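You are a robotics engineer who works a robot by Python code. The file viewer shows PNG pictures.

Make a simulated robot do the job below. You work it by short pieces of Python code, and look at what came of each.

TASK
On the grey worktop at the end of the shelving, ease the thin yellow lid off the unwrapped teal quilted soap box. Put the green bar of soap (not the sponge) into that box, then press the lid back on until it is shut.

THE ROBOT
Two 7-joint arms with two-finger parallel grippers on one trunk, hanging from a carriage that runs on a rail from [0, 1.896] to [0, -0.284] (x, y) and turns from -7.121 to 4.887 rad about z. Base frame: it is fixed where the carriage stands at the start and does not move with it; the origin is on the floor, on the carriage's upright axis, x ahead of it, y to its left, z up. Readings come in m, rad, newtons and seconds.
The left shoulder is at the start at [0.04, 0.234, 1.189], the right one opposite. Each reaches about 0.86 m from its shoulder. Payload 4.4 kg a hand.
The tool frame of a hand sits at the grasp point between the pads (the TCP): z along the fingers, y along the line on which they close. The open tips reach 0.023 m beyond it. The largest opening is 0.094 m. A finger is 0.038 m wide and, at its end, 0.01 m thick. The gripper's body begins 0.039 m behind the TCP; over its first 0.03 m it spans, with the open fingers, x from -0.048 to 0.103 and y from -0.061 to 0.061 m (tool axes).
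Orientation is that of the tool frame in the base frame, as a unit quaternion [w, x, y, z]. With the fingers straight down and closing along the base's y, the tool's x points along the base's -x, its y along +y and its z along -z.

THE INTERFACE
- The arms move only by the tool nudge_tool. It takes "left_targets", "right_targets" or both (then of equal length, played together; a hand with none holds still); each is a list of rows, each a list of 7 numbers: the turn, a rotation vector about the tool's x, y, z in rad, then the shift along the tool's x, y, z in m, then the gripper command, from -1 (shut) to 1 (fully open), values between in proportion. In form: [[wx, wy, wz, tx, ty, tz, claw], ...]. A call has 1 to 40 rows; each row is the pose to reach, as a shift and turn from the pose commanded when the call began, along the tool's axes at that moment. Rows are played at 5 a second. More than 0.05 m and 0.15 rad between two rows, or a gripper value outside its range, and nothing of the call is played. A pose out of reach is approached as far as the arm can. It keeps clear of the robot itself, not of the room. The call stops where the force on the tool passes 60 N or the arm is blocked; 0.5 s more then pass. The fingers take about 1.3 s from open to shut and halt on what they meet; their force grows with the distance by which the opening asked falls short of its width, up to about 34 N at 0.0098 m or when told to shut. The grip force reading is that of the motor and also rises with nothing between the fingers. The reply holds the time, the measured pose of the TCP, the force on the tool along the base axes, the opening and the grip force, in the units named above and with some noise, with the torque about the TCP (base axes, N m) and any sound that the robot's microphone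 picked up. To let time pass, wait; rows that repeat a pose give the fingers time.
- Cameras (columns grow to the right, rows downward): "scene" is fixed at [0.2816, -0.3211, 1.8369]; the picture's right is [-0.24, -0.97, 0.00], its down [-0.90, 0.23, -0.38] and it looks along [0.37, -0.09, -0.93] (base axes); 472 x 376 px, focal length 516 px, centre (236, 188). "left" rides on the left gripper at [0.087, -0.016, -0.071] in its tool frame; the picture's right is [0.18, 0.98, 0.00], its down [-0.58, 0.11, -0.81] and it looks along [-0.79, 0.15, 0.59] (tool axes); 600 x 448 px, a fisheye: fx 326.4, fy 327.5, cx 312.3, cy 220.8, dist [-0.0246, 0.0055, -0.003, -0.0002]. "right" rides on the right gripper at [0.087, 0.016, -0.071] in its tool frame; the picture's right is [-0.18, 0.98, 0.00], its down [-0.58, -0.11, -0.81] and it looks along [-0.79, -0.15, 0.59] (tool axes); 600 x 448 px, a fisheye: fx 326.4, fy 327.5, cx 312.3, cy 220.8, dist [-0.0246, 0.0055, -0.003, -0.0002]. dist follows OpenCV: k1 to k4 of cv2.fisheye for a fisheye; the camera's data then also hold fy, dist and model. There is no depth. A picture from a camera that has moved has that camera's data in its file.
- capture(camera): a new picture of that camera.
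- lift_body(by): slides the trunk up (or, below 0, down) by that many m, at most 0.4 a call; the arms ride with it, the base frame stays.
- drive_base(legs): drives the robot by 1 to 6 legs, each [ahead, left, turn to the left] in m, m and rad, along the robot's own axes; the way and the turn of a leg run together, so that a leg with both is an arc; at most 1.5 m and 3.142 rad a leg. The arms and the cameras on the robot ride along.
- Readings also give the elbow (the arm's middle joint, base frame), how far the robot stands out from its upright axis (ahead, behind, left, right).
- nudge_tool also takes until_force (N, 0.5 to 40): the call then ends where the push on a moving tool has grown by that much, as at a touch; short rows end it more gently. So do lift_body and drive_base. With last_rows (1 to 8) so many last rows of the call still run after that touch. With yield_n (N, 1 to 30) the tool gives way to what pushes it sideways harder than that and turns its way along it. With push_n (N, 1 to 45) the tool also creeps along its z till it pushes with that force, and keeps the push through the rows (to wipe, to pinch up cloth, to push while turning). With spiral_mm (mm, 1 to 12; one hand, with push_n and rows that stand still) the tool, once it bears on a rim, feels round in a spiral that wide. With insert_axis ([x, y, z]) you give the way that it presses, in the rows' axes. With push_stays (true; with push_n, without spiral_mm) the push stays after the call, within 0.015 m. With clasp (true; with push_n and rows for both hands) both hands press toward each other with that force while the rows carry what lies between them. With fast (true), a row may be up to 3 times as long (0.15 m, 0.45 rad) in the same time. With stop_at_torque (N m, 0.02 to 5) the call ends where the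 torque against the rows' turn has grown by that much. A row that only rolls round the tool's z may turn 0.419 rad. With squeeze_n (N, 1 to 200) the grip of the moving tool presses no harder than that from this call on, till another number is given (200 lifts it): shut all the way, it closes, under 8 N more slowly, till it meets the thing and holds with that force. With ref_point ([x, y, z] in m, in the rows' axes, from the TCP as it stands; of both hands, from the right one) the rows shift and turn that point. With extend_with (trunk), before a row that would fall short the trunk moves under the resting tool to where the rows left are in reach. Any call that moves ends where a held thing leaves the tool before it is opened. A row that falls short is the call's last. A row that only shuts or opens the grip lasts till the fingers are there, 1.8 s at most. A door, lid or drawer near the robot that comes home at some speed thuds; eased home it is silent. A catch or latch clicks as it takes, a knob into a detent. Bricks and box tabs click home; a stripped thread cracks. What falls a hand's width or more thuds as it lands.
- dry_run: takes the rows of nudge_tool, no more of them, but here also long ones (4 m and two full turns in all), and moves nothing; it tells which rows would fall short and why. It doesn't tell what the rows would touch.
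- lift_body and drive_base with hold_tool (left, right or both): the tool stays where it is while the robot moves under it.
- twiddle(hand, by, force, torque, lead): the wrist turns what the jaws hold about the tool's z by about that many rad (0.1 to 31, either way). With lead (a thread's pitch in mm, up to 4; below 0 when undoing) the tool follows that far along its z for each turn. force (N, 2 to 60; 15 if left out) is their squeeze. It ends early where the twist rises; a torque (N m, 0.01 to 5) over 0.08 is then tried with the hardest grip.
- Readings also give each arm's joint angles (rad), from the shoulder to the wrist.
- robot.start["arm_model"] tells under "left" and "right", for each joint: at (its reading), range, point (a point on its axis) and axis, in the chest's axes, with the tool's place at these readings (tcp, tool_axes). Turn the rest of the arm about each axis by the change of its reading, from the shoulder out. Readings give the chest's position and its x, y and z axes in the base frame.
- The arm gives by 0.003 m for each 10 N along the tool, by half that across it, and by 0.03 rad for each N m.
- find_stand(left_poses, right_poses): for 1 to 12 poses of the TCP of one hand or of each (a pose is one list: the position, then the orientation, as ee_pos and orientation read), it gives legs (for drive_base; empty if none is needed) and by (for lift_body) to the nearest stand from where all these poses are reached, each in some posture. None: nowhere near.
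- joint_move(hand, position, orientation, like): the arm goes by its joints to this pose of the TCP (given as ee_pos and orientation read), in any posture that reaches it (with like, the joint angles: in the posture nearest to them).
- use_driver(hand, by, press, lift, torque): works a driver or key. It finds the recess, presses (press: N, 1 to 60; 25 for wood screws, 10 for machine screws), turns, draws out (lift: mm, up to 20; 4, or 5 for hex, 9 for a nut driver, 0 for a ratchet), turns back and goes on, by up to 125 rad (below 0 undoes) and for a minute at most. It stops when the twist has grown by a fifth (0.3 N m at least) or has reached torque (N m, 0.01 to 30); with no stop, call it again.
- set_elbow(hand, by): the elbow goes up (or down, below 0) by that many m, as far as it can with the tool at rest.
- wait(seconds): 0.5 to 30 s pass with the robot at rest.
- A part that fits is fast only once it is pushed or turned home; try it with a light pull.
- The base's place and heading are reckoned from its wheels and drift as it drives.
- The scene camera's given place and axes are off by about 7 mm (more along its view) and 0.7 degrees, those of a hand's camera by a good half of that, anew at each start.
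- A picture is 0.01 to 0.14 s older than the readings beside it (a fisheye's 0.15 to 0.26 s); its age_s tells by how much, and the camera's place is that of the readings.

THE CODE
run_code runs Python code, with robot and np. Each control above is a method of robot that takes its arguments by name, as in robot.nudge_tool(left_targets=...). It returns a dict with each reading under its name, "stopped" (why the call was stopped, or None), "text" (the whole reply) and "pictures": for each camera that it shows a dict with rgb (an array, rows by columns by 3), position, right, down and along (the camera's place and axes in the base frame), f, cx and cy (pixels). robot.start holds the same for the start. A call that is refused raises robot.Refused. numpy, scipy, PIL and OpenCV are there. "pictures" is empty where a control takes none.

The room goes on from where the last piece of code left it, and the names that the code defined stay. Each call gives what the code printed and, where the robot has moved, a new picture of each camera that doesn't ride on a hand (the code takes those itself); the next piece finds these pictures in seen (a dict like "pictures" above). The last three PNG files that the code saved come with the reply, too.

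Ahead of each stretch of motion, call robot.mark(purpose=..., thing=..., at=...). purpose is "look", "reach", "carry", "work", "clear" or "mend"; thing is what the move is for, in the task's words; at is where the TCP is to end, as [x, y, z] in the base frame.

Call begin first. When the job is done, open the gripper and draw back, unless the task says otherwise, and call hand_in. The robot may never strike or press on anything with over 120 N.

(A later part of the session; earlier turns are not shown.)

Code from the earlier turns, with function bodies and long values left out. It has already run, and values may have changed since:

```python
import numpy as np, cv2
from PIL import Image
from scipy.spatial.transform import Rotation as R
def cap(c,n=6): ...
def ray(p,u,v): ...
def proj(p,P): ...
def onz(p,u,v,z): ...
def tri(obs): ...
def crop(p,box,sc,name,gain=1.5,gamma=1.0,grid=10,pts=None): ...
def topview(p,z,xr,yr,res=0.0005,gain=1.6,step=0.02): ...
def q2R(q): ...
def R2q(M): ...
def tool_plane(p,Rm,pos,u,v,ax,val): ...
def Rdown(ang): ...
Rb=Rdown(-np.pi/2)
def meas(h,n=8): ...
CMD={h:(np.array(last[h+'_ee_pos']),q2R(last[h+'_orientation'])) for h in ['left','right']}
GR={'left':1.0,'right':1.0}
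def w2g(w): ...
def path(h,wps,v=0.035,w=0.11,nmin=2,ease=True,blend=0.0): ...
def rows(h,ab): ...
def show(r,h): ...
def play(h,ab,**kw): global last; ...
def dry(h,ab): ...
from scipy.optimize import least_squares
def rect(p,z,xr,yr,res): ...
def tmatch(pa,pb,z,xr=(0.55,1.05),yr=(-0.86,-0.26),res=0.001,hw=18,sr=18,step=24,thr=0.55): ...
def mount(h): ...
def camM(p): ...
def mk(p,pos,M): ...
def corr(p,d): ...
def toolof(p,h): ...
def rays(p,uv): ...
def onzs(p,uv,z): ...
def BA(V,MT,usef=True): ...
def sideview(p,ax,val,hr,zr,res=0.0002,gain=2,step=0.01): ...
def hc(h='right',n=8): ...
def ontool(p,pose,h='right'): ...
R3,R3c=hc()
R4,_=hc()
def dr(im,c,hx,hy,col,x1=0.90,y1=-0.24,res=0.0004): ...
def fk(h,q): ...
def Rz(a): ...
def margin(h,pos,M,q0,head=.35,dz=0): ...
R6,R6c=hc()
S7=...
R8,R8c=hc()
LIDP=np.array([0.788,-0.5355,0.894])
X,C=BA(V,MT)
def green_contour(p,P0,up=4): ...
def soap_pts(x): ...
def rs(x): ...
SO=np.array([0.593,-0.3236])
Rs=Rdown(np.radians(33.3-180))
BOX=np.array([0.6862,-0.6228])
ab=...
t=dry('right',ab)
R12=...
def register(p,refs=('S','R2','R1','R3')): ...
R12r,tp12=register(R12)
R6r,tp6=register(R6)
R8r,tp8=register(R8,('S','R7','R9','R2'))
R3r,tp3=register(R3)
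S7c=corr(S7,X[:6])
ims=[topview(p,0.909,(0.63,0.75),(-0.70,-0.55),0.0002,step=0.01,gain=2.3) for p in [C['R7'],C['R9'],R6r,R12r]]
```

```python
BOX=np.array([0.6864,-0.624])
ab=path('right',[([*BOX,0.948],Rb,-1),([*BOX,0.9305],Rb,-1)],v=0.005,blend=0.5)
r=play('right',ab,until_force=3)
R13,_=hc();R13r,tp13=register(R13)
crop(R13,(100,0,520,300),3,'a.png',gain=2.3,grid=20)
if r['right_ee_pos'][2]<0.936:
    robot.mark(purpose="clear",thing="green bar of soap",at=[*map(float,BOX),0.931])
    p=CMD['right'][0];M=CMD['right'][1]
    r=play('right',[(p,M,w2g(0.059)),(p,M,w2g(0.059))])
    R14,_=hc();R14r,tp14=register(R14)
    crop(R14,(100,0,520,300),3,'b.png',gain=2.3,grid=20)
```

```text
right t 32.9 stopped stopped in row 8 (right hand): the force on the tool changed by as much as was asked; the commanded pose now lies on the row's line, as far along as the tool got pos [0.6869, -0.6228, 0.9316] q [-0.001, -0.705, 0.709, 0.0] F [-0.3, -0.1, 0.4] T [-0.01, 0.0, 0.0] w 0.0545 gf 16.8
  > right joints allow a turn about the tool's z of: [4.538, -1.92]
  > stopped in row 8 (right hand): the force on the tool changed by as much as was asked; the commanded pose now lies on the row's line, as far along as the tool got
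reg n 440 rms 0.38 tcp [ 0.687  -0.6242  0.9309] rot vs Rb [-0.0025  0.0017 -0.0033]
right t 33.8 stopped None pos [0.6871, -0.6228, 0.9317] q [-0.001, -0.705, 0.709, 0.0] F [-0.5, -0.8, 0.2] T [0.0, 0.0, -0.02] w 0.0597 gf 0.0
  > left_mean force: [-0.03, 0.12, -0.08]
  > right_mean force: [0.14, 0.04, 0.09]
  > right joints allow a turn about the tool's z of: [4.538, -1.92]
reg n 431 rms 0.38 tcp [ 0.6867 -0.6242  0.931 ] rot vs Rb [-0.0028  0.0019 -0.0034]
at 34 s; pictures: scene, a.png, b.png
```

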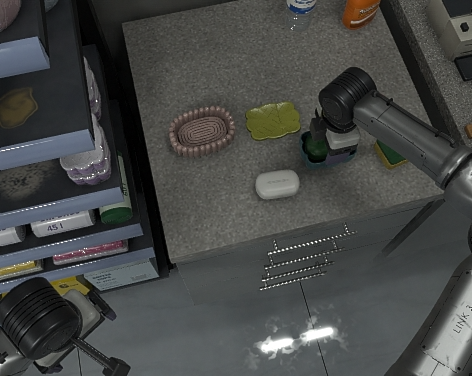

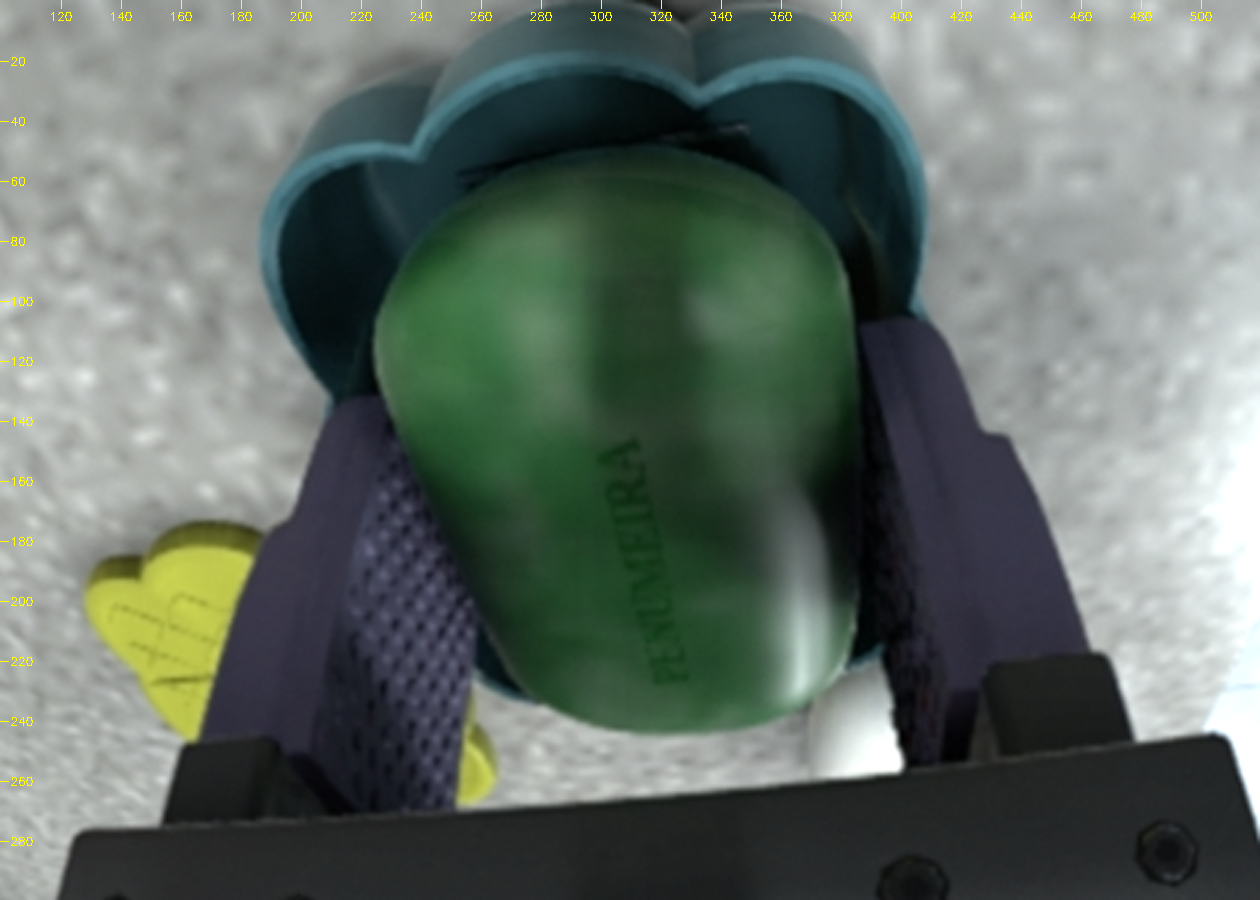

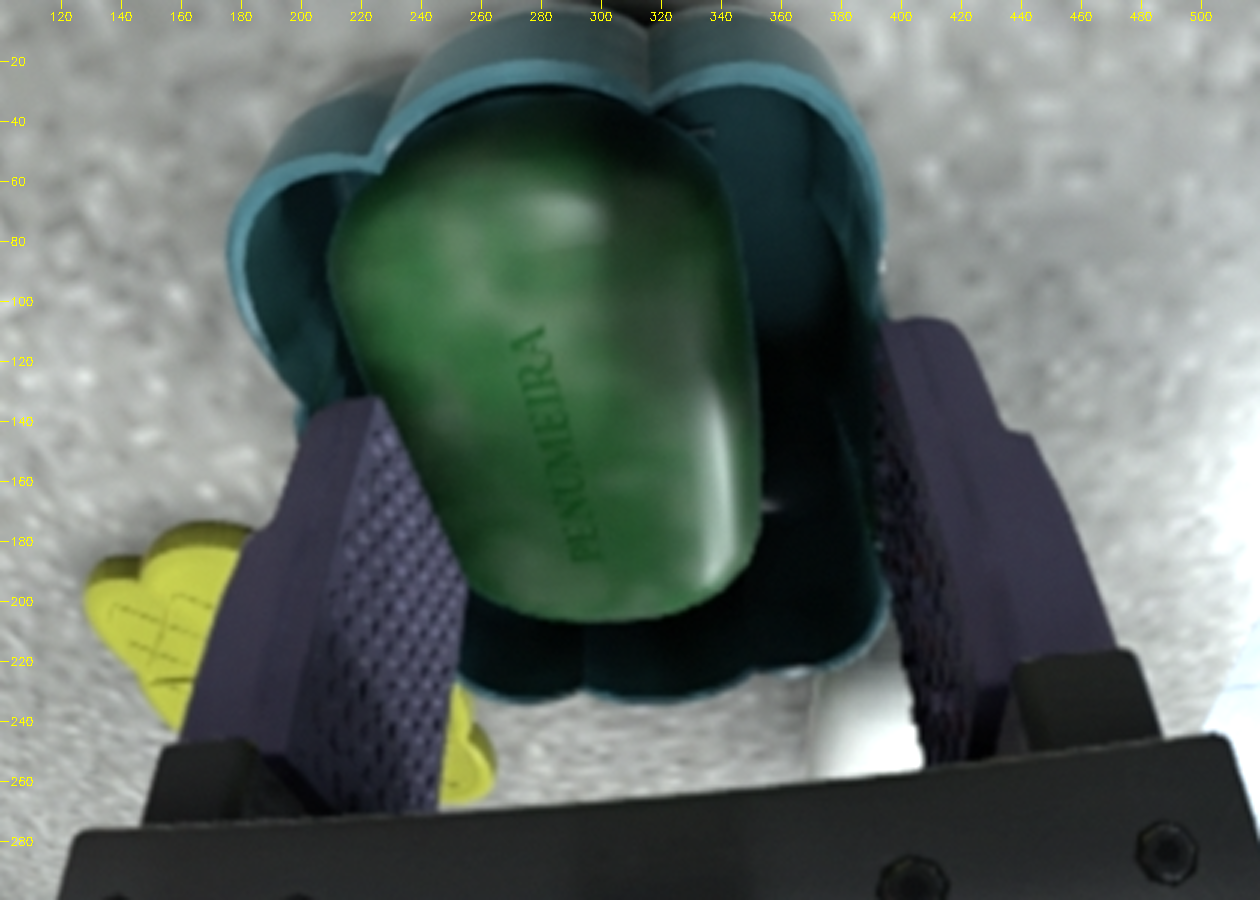

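```python
Image.fromarray(np.hstack([topview(p,0.9068,(0.63,0.75),(-0.70,-0.55),0.0002,step=0.01,gain=2.5) for p in [R13r,R14r]])).save('a.png')
CMD['right']=(np.array([*BOX,0.9315]),Rb)
g0=GR['right']
ab=path('right',[([*BOX,0.95],Rb,g0),([0.715,-0.60,0.962],Rb,0.6),([0.783,-0.54,0.955],Rb,1),([*LIDP[:2],0.935],Rb,1),([*LIDP[:2],0.912],Rb,1)],v=0.022,blend=0.5)
t=dry('right',ab)
if 'every row' in t['text']:
    robot.mark(purpose="reach",thing="yellow lid",at=[*map(float,LIDP)])
    r=play('right',ab);print(r['right_joint angles'])
    R15,_=hc();R15r,tp15=register(R15,('S','R7','R9','R2'));S15=cap('scene',8)
    Image.fromarray(np.hstack([topview(p,0.8745,(0.73,0.85),(-0.61,-0.46),0.0002,step=0.01,gain=2) for p in [R8r,R15r]])).save('b.png')
    crop(S15,(230,70,400,205),7,'c.png',gain=1.8)
```

```text
every row is in reach
right t 36.5 stopped None pos [0.789, -0.5349, 0.9106] q [-0.003, -0.706, 0.709, -0.001] F [0.0, 0.2, -0.3] T [0.01, 0.01, -0.02] w 0.0938 gf 0.0
  > right joints allow a turn about the tool's z of: [4.538, -1.745]
[-1.1, 2.15, 0.494, 1.045, 2.168, -1.166, -1.23]
reg n 181 rms 0.21 tcp [ 0.789  -0.5355  0.9114] rot vs Rb [-0.0056  0.004  -0.0028]
at 36 s; pictures: scene, a.png, b.png, c.png
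```

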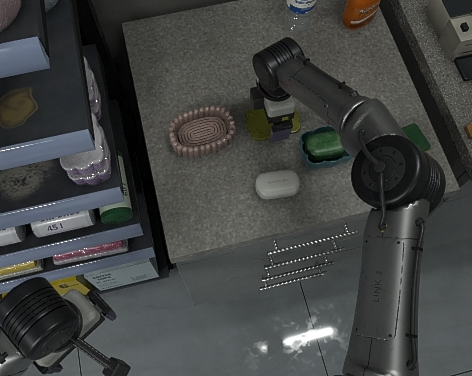

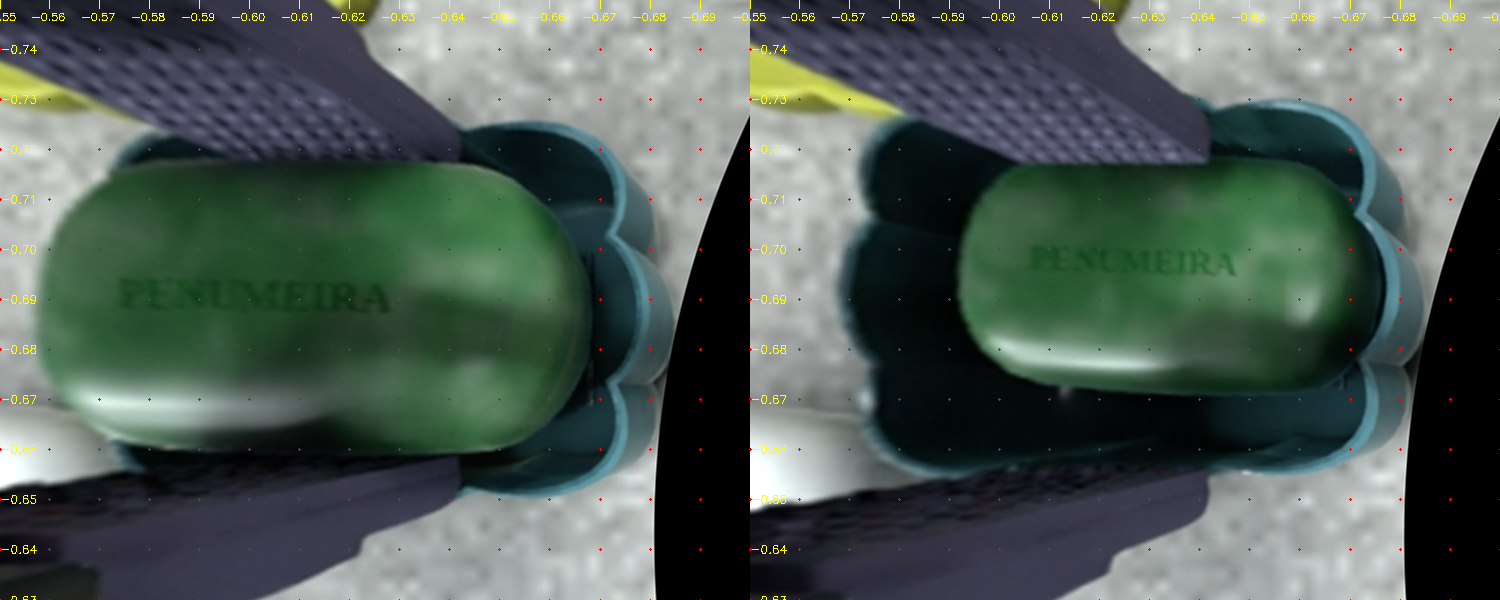

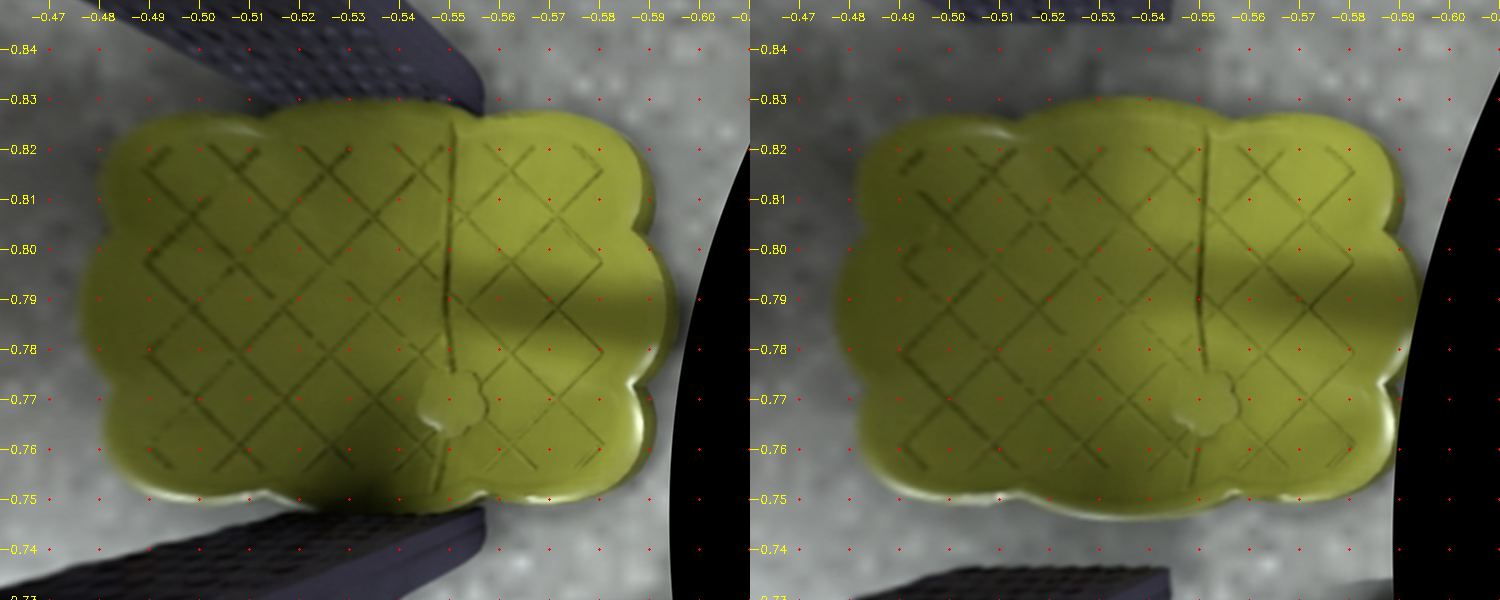

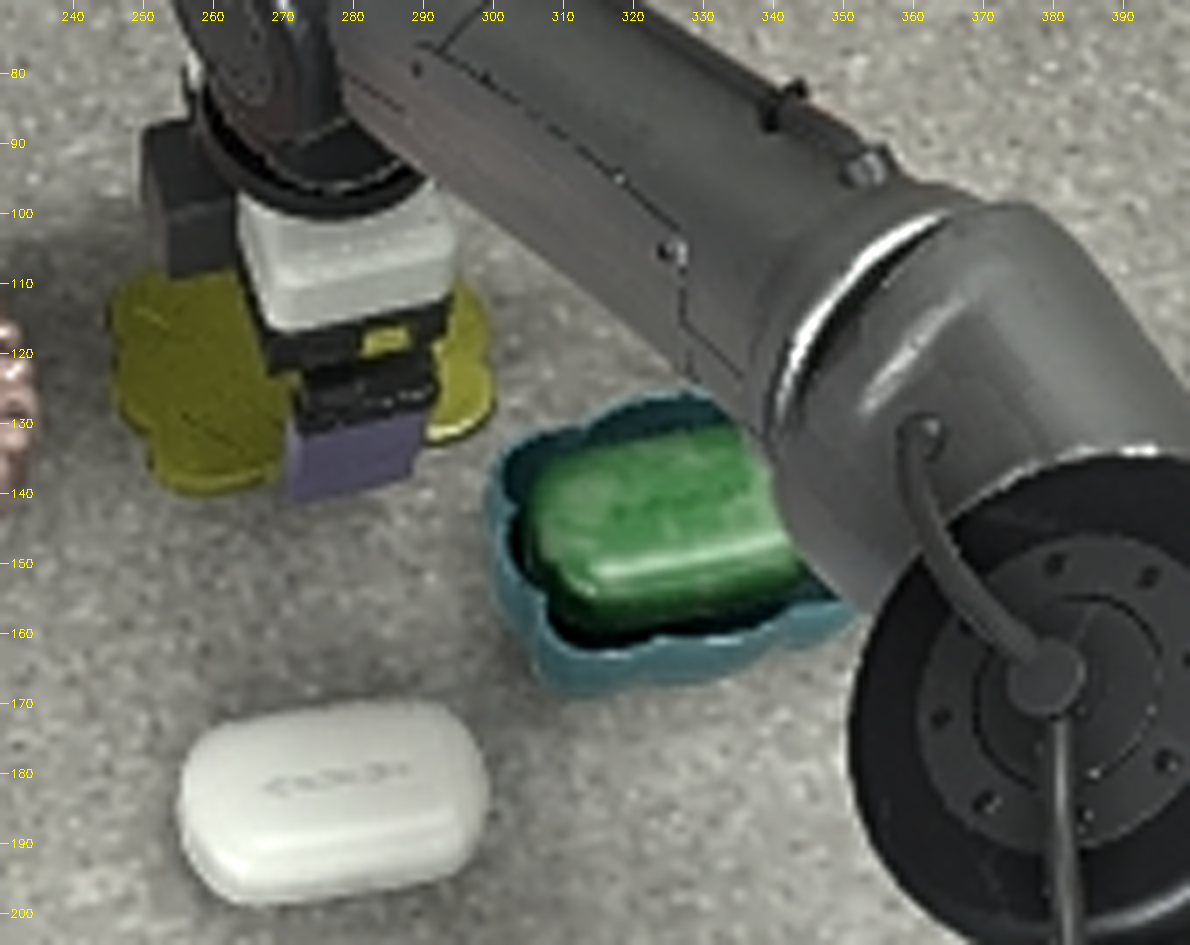

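```python
ab=path('right',[([0.7878,-0.5355,0.8942],Rb,1)],v=0.006)
t=dry('right',ab)
r=play('right',ab,until_force=4)
if r['stopped'] is None:
    r=play('right',[(CMD['right'][0],Rb,-1.0)],squeeze_n=20)
    R16,_=hc();R16r,tp16=register(R16,('S','R7','R9','R2'))
    if 0.078<r['right_gripper_width']<0.085:
        BOX=np.array([0.6915,-0.6245])
        robot.mark(purpose="carry",thing="yellow lid",at=[*map(float,BOX),0.931])
        ab=path('right',[([0.787,-0.536,0.935],Rb,-1),([0.77,-0.552,0.955],Rb,-1),([0.70,-0.617,0.955],Rb,-1),([*BOX,0.941],Rb,-1)],v=0.02,blend=0.5)
        r=play('right',ab);print(r['right_joint angles'])
        R17,_=hc();R17r,tp17=register(R17);S17=cap('scene',8)
        crop(R17,(100,0,520,300),3,'a.png',gain=2,grid=20)
        Image.fromarray(np.hstack([topview(p,z,(0.63,0.75),(-0.70,-0.55),0.0002,step=0.01,gain=2.3) for p,z in [(R17r,0.9068),(R17r,tp17[0][2]-0.0185)]])).save('b.png')
        crop(S17,(260,95,400,205),8,'c.png',gain=1.8)
```

```text
every row is in reach
right t 38.0 stopped None pos [0.7873, -0.5349, 0.8932] q [-0.003, -0.706, 0.709, -0.001] F [-1.5, -0.4, 1.6] T [0.0, -0.06, -0.02] w 0.0937 gf 0.0
  > right joints allow a turn about the tool's z of: [4.538, -1.745]
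right t 39.2 stopped None pos [0.787, -0.5348, 0.8931] q [-0.003, -0.706, 0.709, -0.001] F [0.2, 0.1, 0.3] T [0.04, -0.02, 0.03] w 0.0801 gf 20.0
  > left_mean force: [-0.03, -0.15, -0.01]
  > right_mean force: [0.13, 0.15, 0.25]
  > right joints allow a turn about the tool's z of: [4.538, -1.745]
reg n 171 rms 0.42 tcp [ 0.7879 -0.5356  0.893 ] rot vs Rb [-0.0049  0.0017 -0.0035]
right t 42.0 stopped None pos [0.6905, -0.6245, 0.9412] q [-0.003, -0.706, 0.709, -0.001] F [0.1, -0.5, -0.2] T [0.01, 0.03, 0.0] w 0.0801 gf 19.6
  > right joints allow a turn about the tool's z of: [4.189, -1.92]
[-0.356, 1.728, 0.15, 1.485, 1.735, -1.382, -1.077]
reg n 446 rms 0.39 tcp [ 0.6926 -0.6241  0.9436] rot vs Rb [-0.0037  0.0012 -0.0037]
at 42 s; pictures: scene, a.png, b.png, c.png
```

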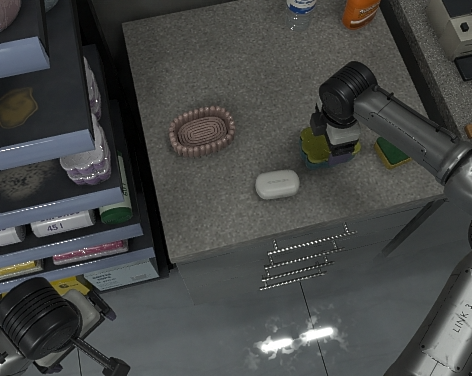

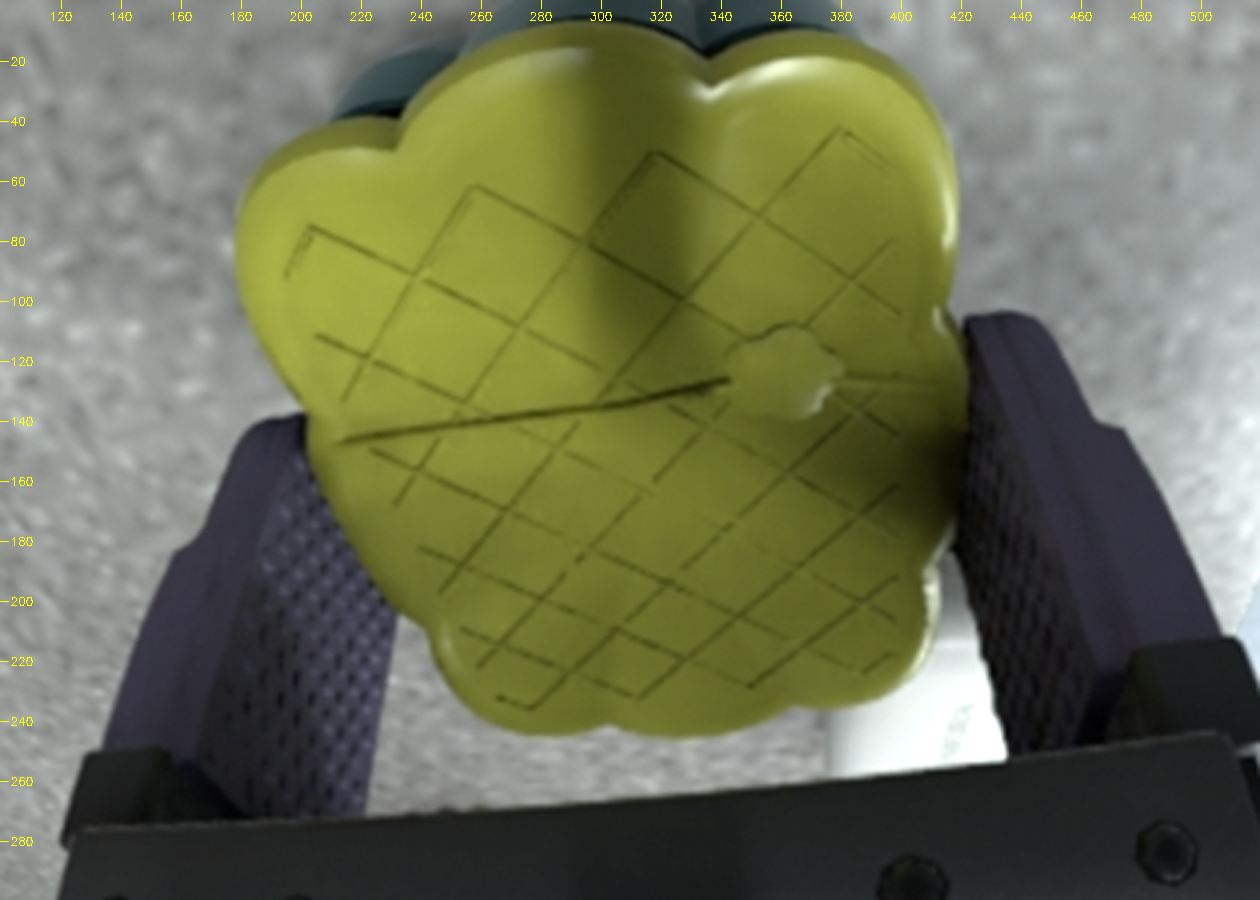

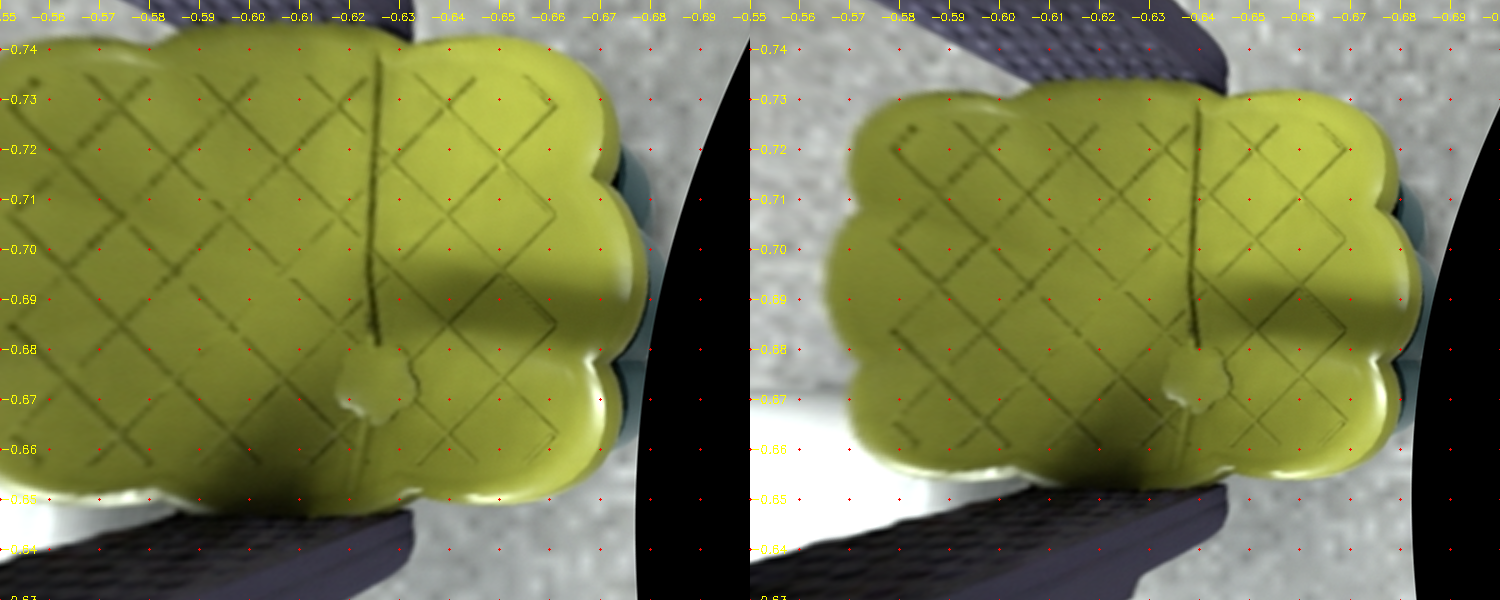

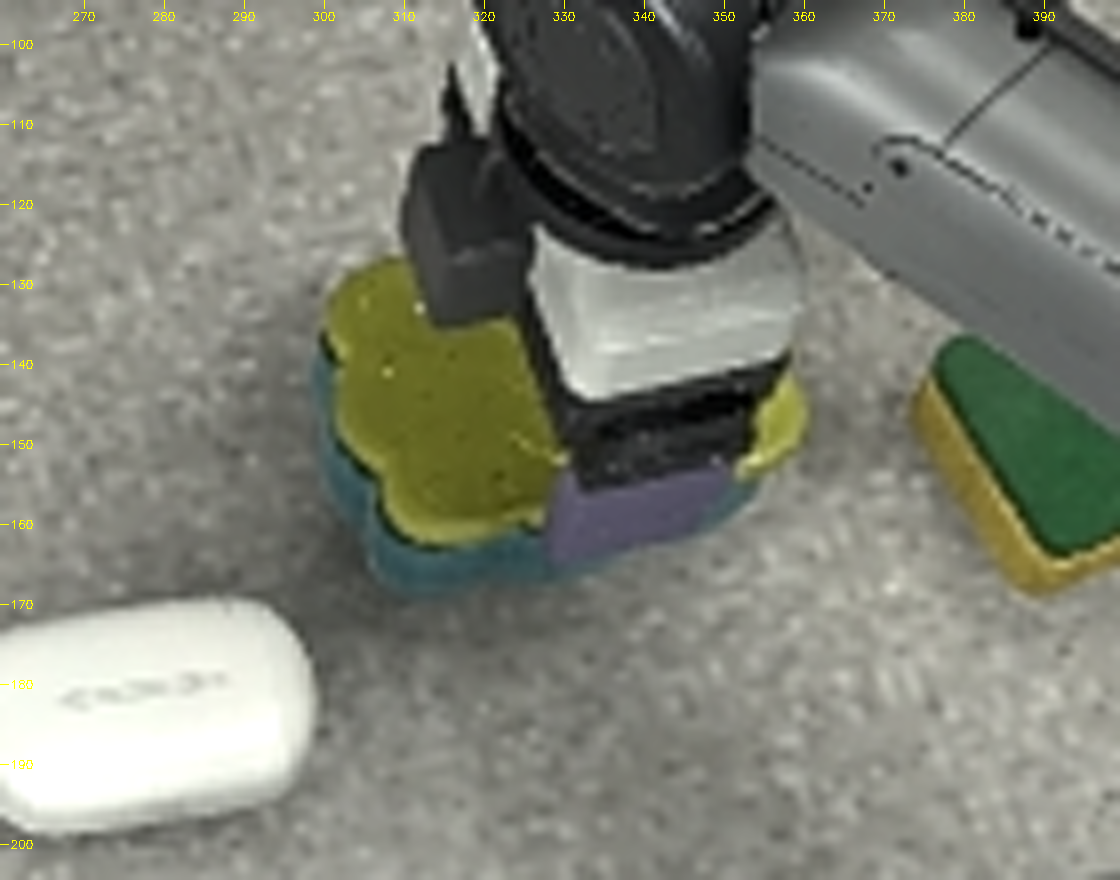

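```python
BOX=np.array([0.6908,-0.6247])
ab=path('right',[([*BOX,0.935],Rb,-1)],v=0.003,ease=False)
ab+=[(np.array([*BOX,z]),Rb,-1.0) for z in np.arange(0.9335,0.9235,-0.0015)]
r=play('right',ab,until_force=4)
R18,_=hc();R18r,tp18=register(R18)
crop(R18,(100,0,520,300),3,'a.png',gain=2,grid=20)
Image.fromarray(np.vstack([crop(p,(170,0,430,70),5,'t.png',gain=2.3,grid=20) for p in [R3,R4,R18]])).save('b.png')
```

```text
right t 43.8 stopped stopped in row 7 (right hand): the force on the tool changed by as much as was asked; the commanded pose now lies on the row's line, as far along as the tool got pos [0.6925, -0.6234, 0.9327] q [-0.003, -0.706, 0.709, -0.001] F [0.2, 0.9, 0.6] T [0.0, 0.02, 0.0] w 0.0801 gf 20.0
  > right joints allow a turn about the tool's z of: [4.189, -1.92]
  > stopped in row 7 (right hand): the force on the tool changed by as much as was asked; the commanded pose now lies on the row's line, as far along as the tool got
reg n 421 rms 0.35 tcp [ 0.6915 -0.625   0.9326] rot vs Rb [-0.0051  0.0015 -0.0038]
at 44 s; pictures: scene, a.png, t.png, b.png
```

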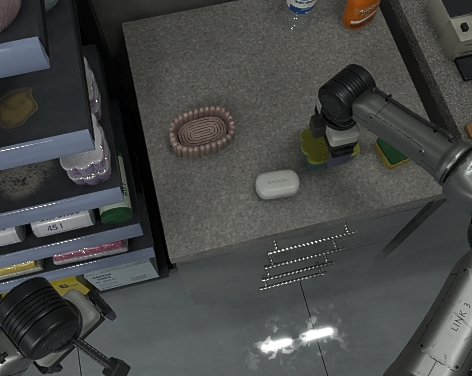

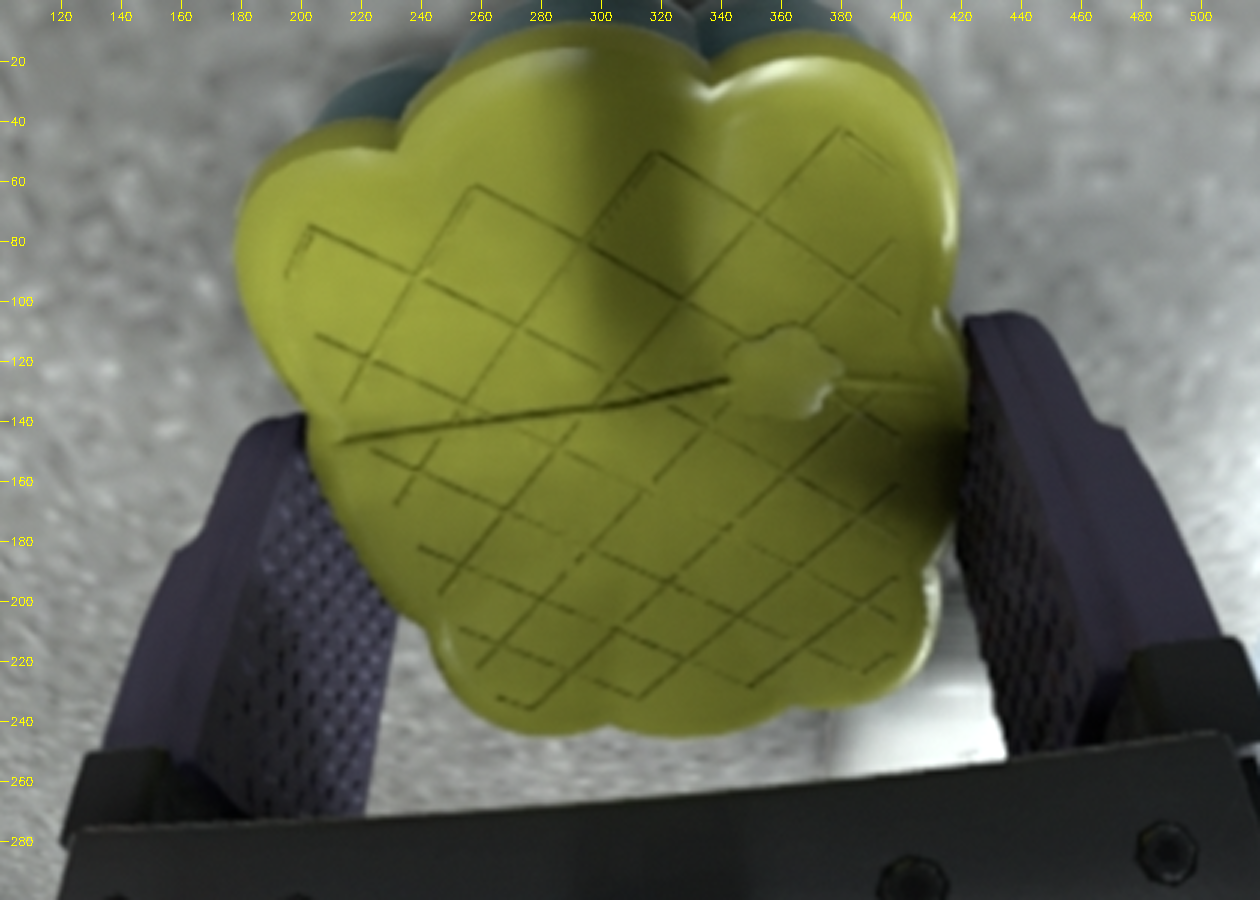

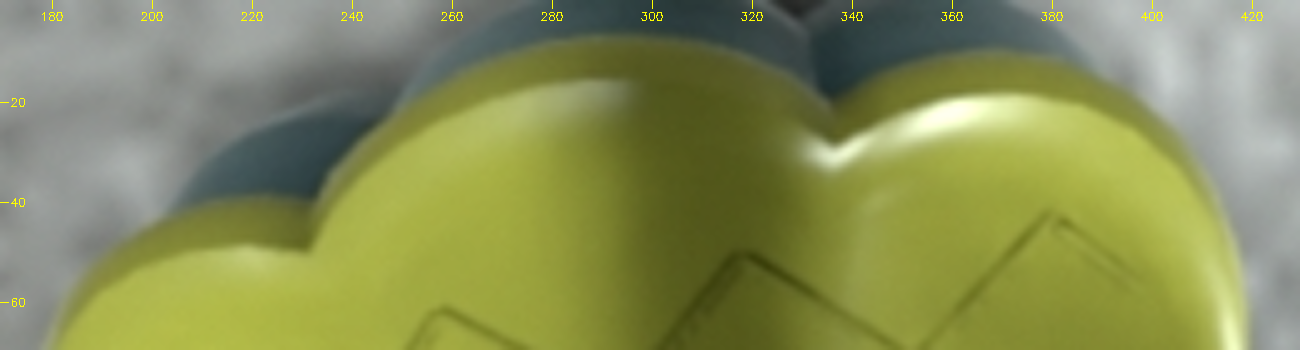

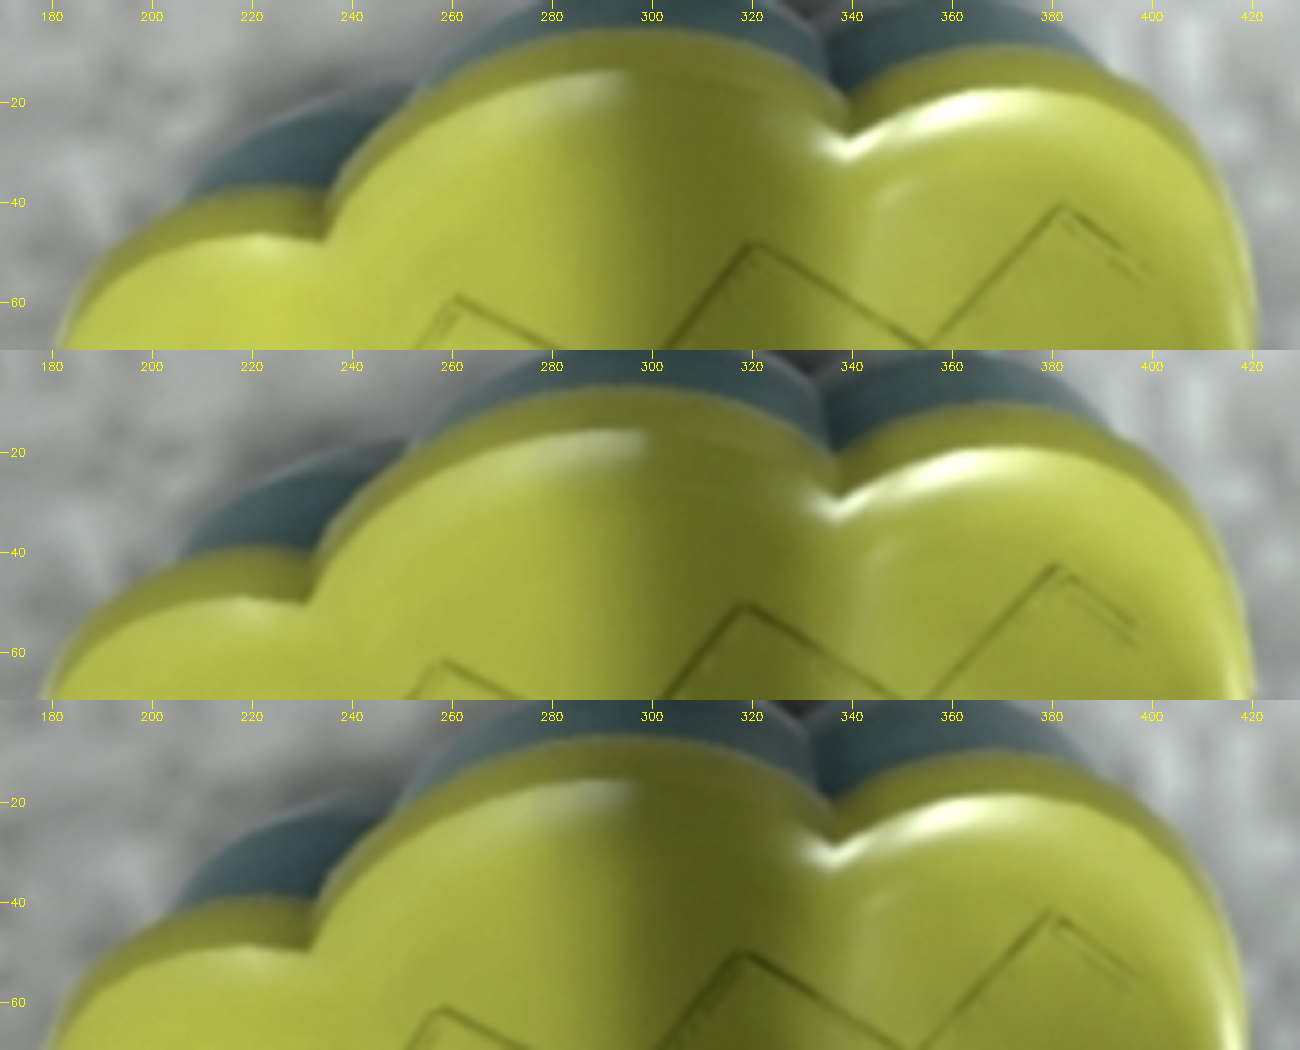

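```python
robot.mark(purpose="work",thing="yellow lid",at=[0.6915,-0.6245,0.930])
CMD['right']=(np.array([*BOX,0.9322]),Rb)
r=play('right',[(CMD['right'][0],Rb,-1.0)]*7,push_n=16)
R19,_=hc();R19r,tp19=register(R19)
Image.fromarray(np.vstack([crop(p,(170,0,430,70),5,'b.png',gain=2.3,grid=20) for p in [R3,R18,R19]])).save('b.png')
crop(R19,(100,0,520,300),3,'a.png',gain=2,grid=20)
```

```text
right t 45.5 stopped None pos [0.6944, -0.6245, 0.9311] q [-0.002, -0.707, 0.707, -0.001] F [-3.9, -0.6, 18.2] T [0.02, 0.21, 0.03] w 0.0801 gf 20.2
  > left_mean force: [-0.04, 0.06, 0.03]
  > right_mean force: [-2.51, -0.67, 13.14]
  > right joints allow a turn about the tool's z of: [4.189, -1.92]
  > heard: snap
reg n 422 rms 0.36 tcp [ 0.6935 -0.625   0.9312] rot vs Rb [-0.0046  0.0006 -0.0029]
at 46 s; pictures: scene, b.png, a.png
```

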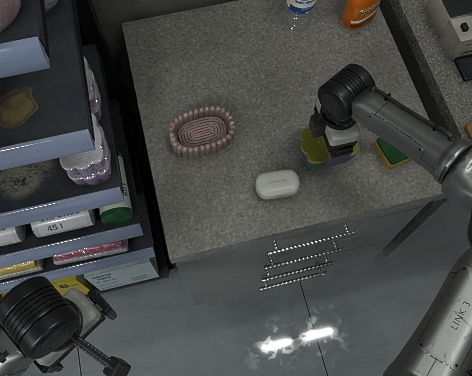

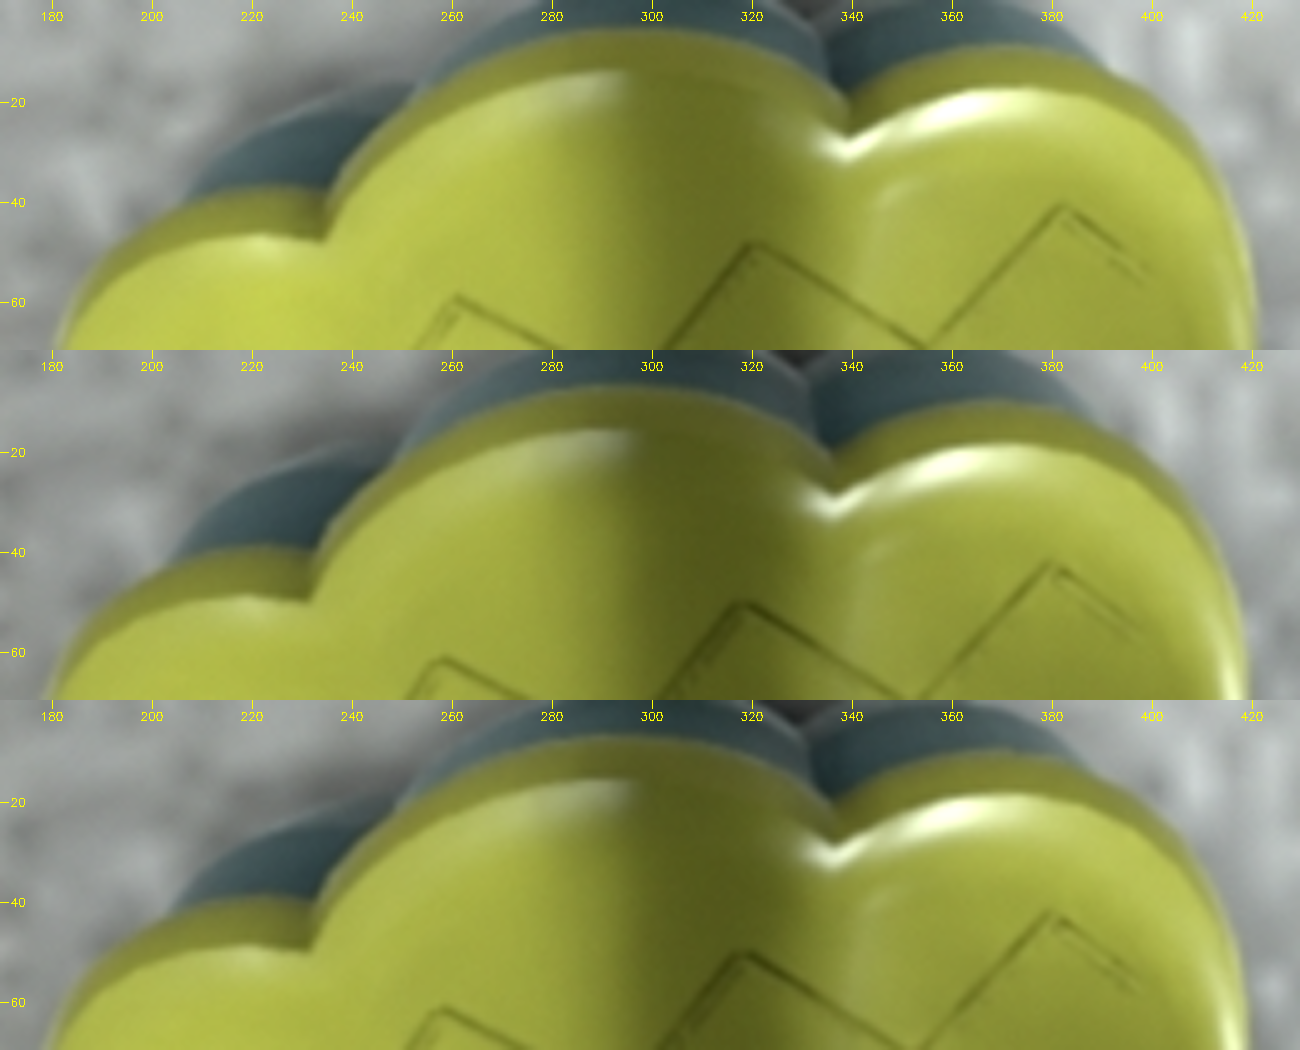

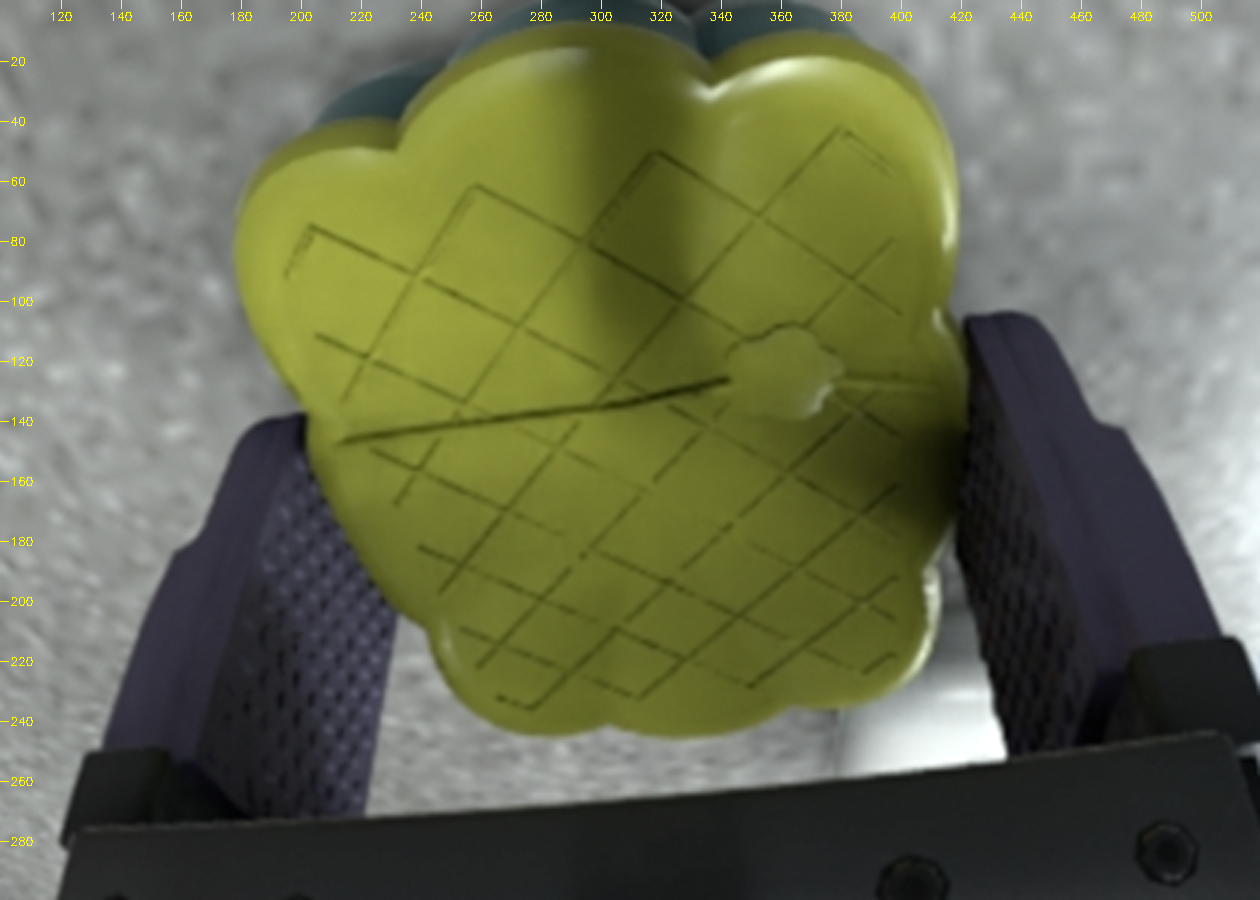

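```python
robot.mark(purpose="clear",thing="yellow lid on the teal soap box",at=[0.60,-0.70,1.05])
p0=CMD['right'][0].copy();CMD['right']=(p0,Rb)
r=play('right',[(p0+[0,0,0.002],Rb,1.0),(p0+[0,0,0.003],Rb,1.0),(p0+[0,0,0.004],Rb,1.0),(p0+[0,0,0.0045],Rb,1.0)])
R20,_=hc();R20r,tp20=register(R20)
Image.fromarray(np.vstack([crop(p,(170,0,430,70),5,'b.png',gain=2.3,grid=20) for p in [R3,R20]])).save('b.png')
Image.fromarray(np.hstack([topview(p,0.9125,(0.63,0.75),(-0.70,-0.55),0.0002,step=0.01,gain=2.3) for p in [R3r,R20r]])).save('a.png')
```

```text
right t 46.5 stopped None pos [0.6915, -0.6246, 0.9283] q [-0.002, -0.707, 0.707, -0.001] F [0.1, -0.3, 0.2] T [0.02, 0.0, -0.01] w 0.094 gf 0.0
  > right joints allow a turn about the tool's z of: [4.189, -1.92]
reg n 140 rms 0.36 tcp [ 0.6913 -0.6249  0.9263] rot vs Rb [-0.0049  0.0018 -0.0033]
at 46 s; pictures: scene, b.png, a.png
```

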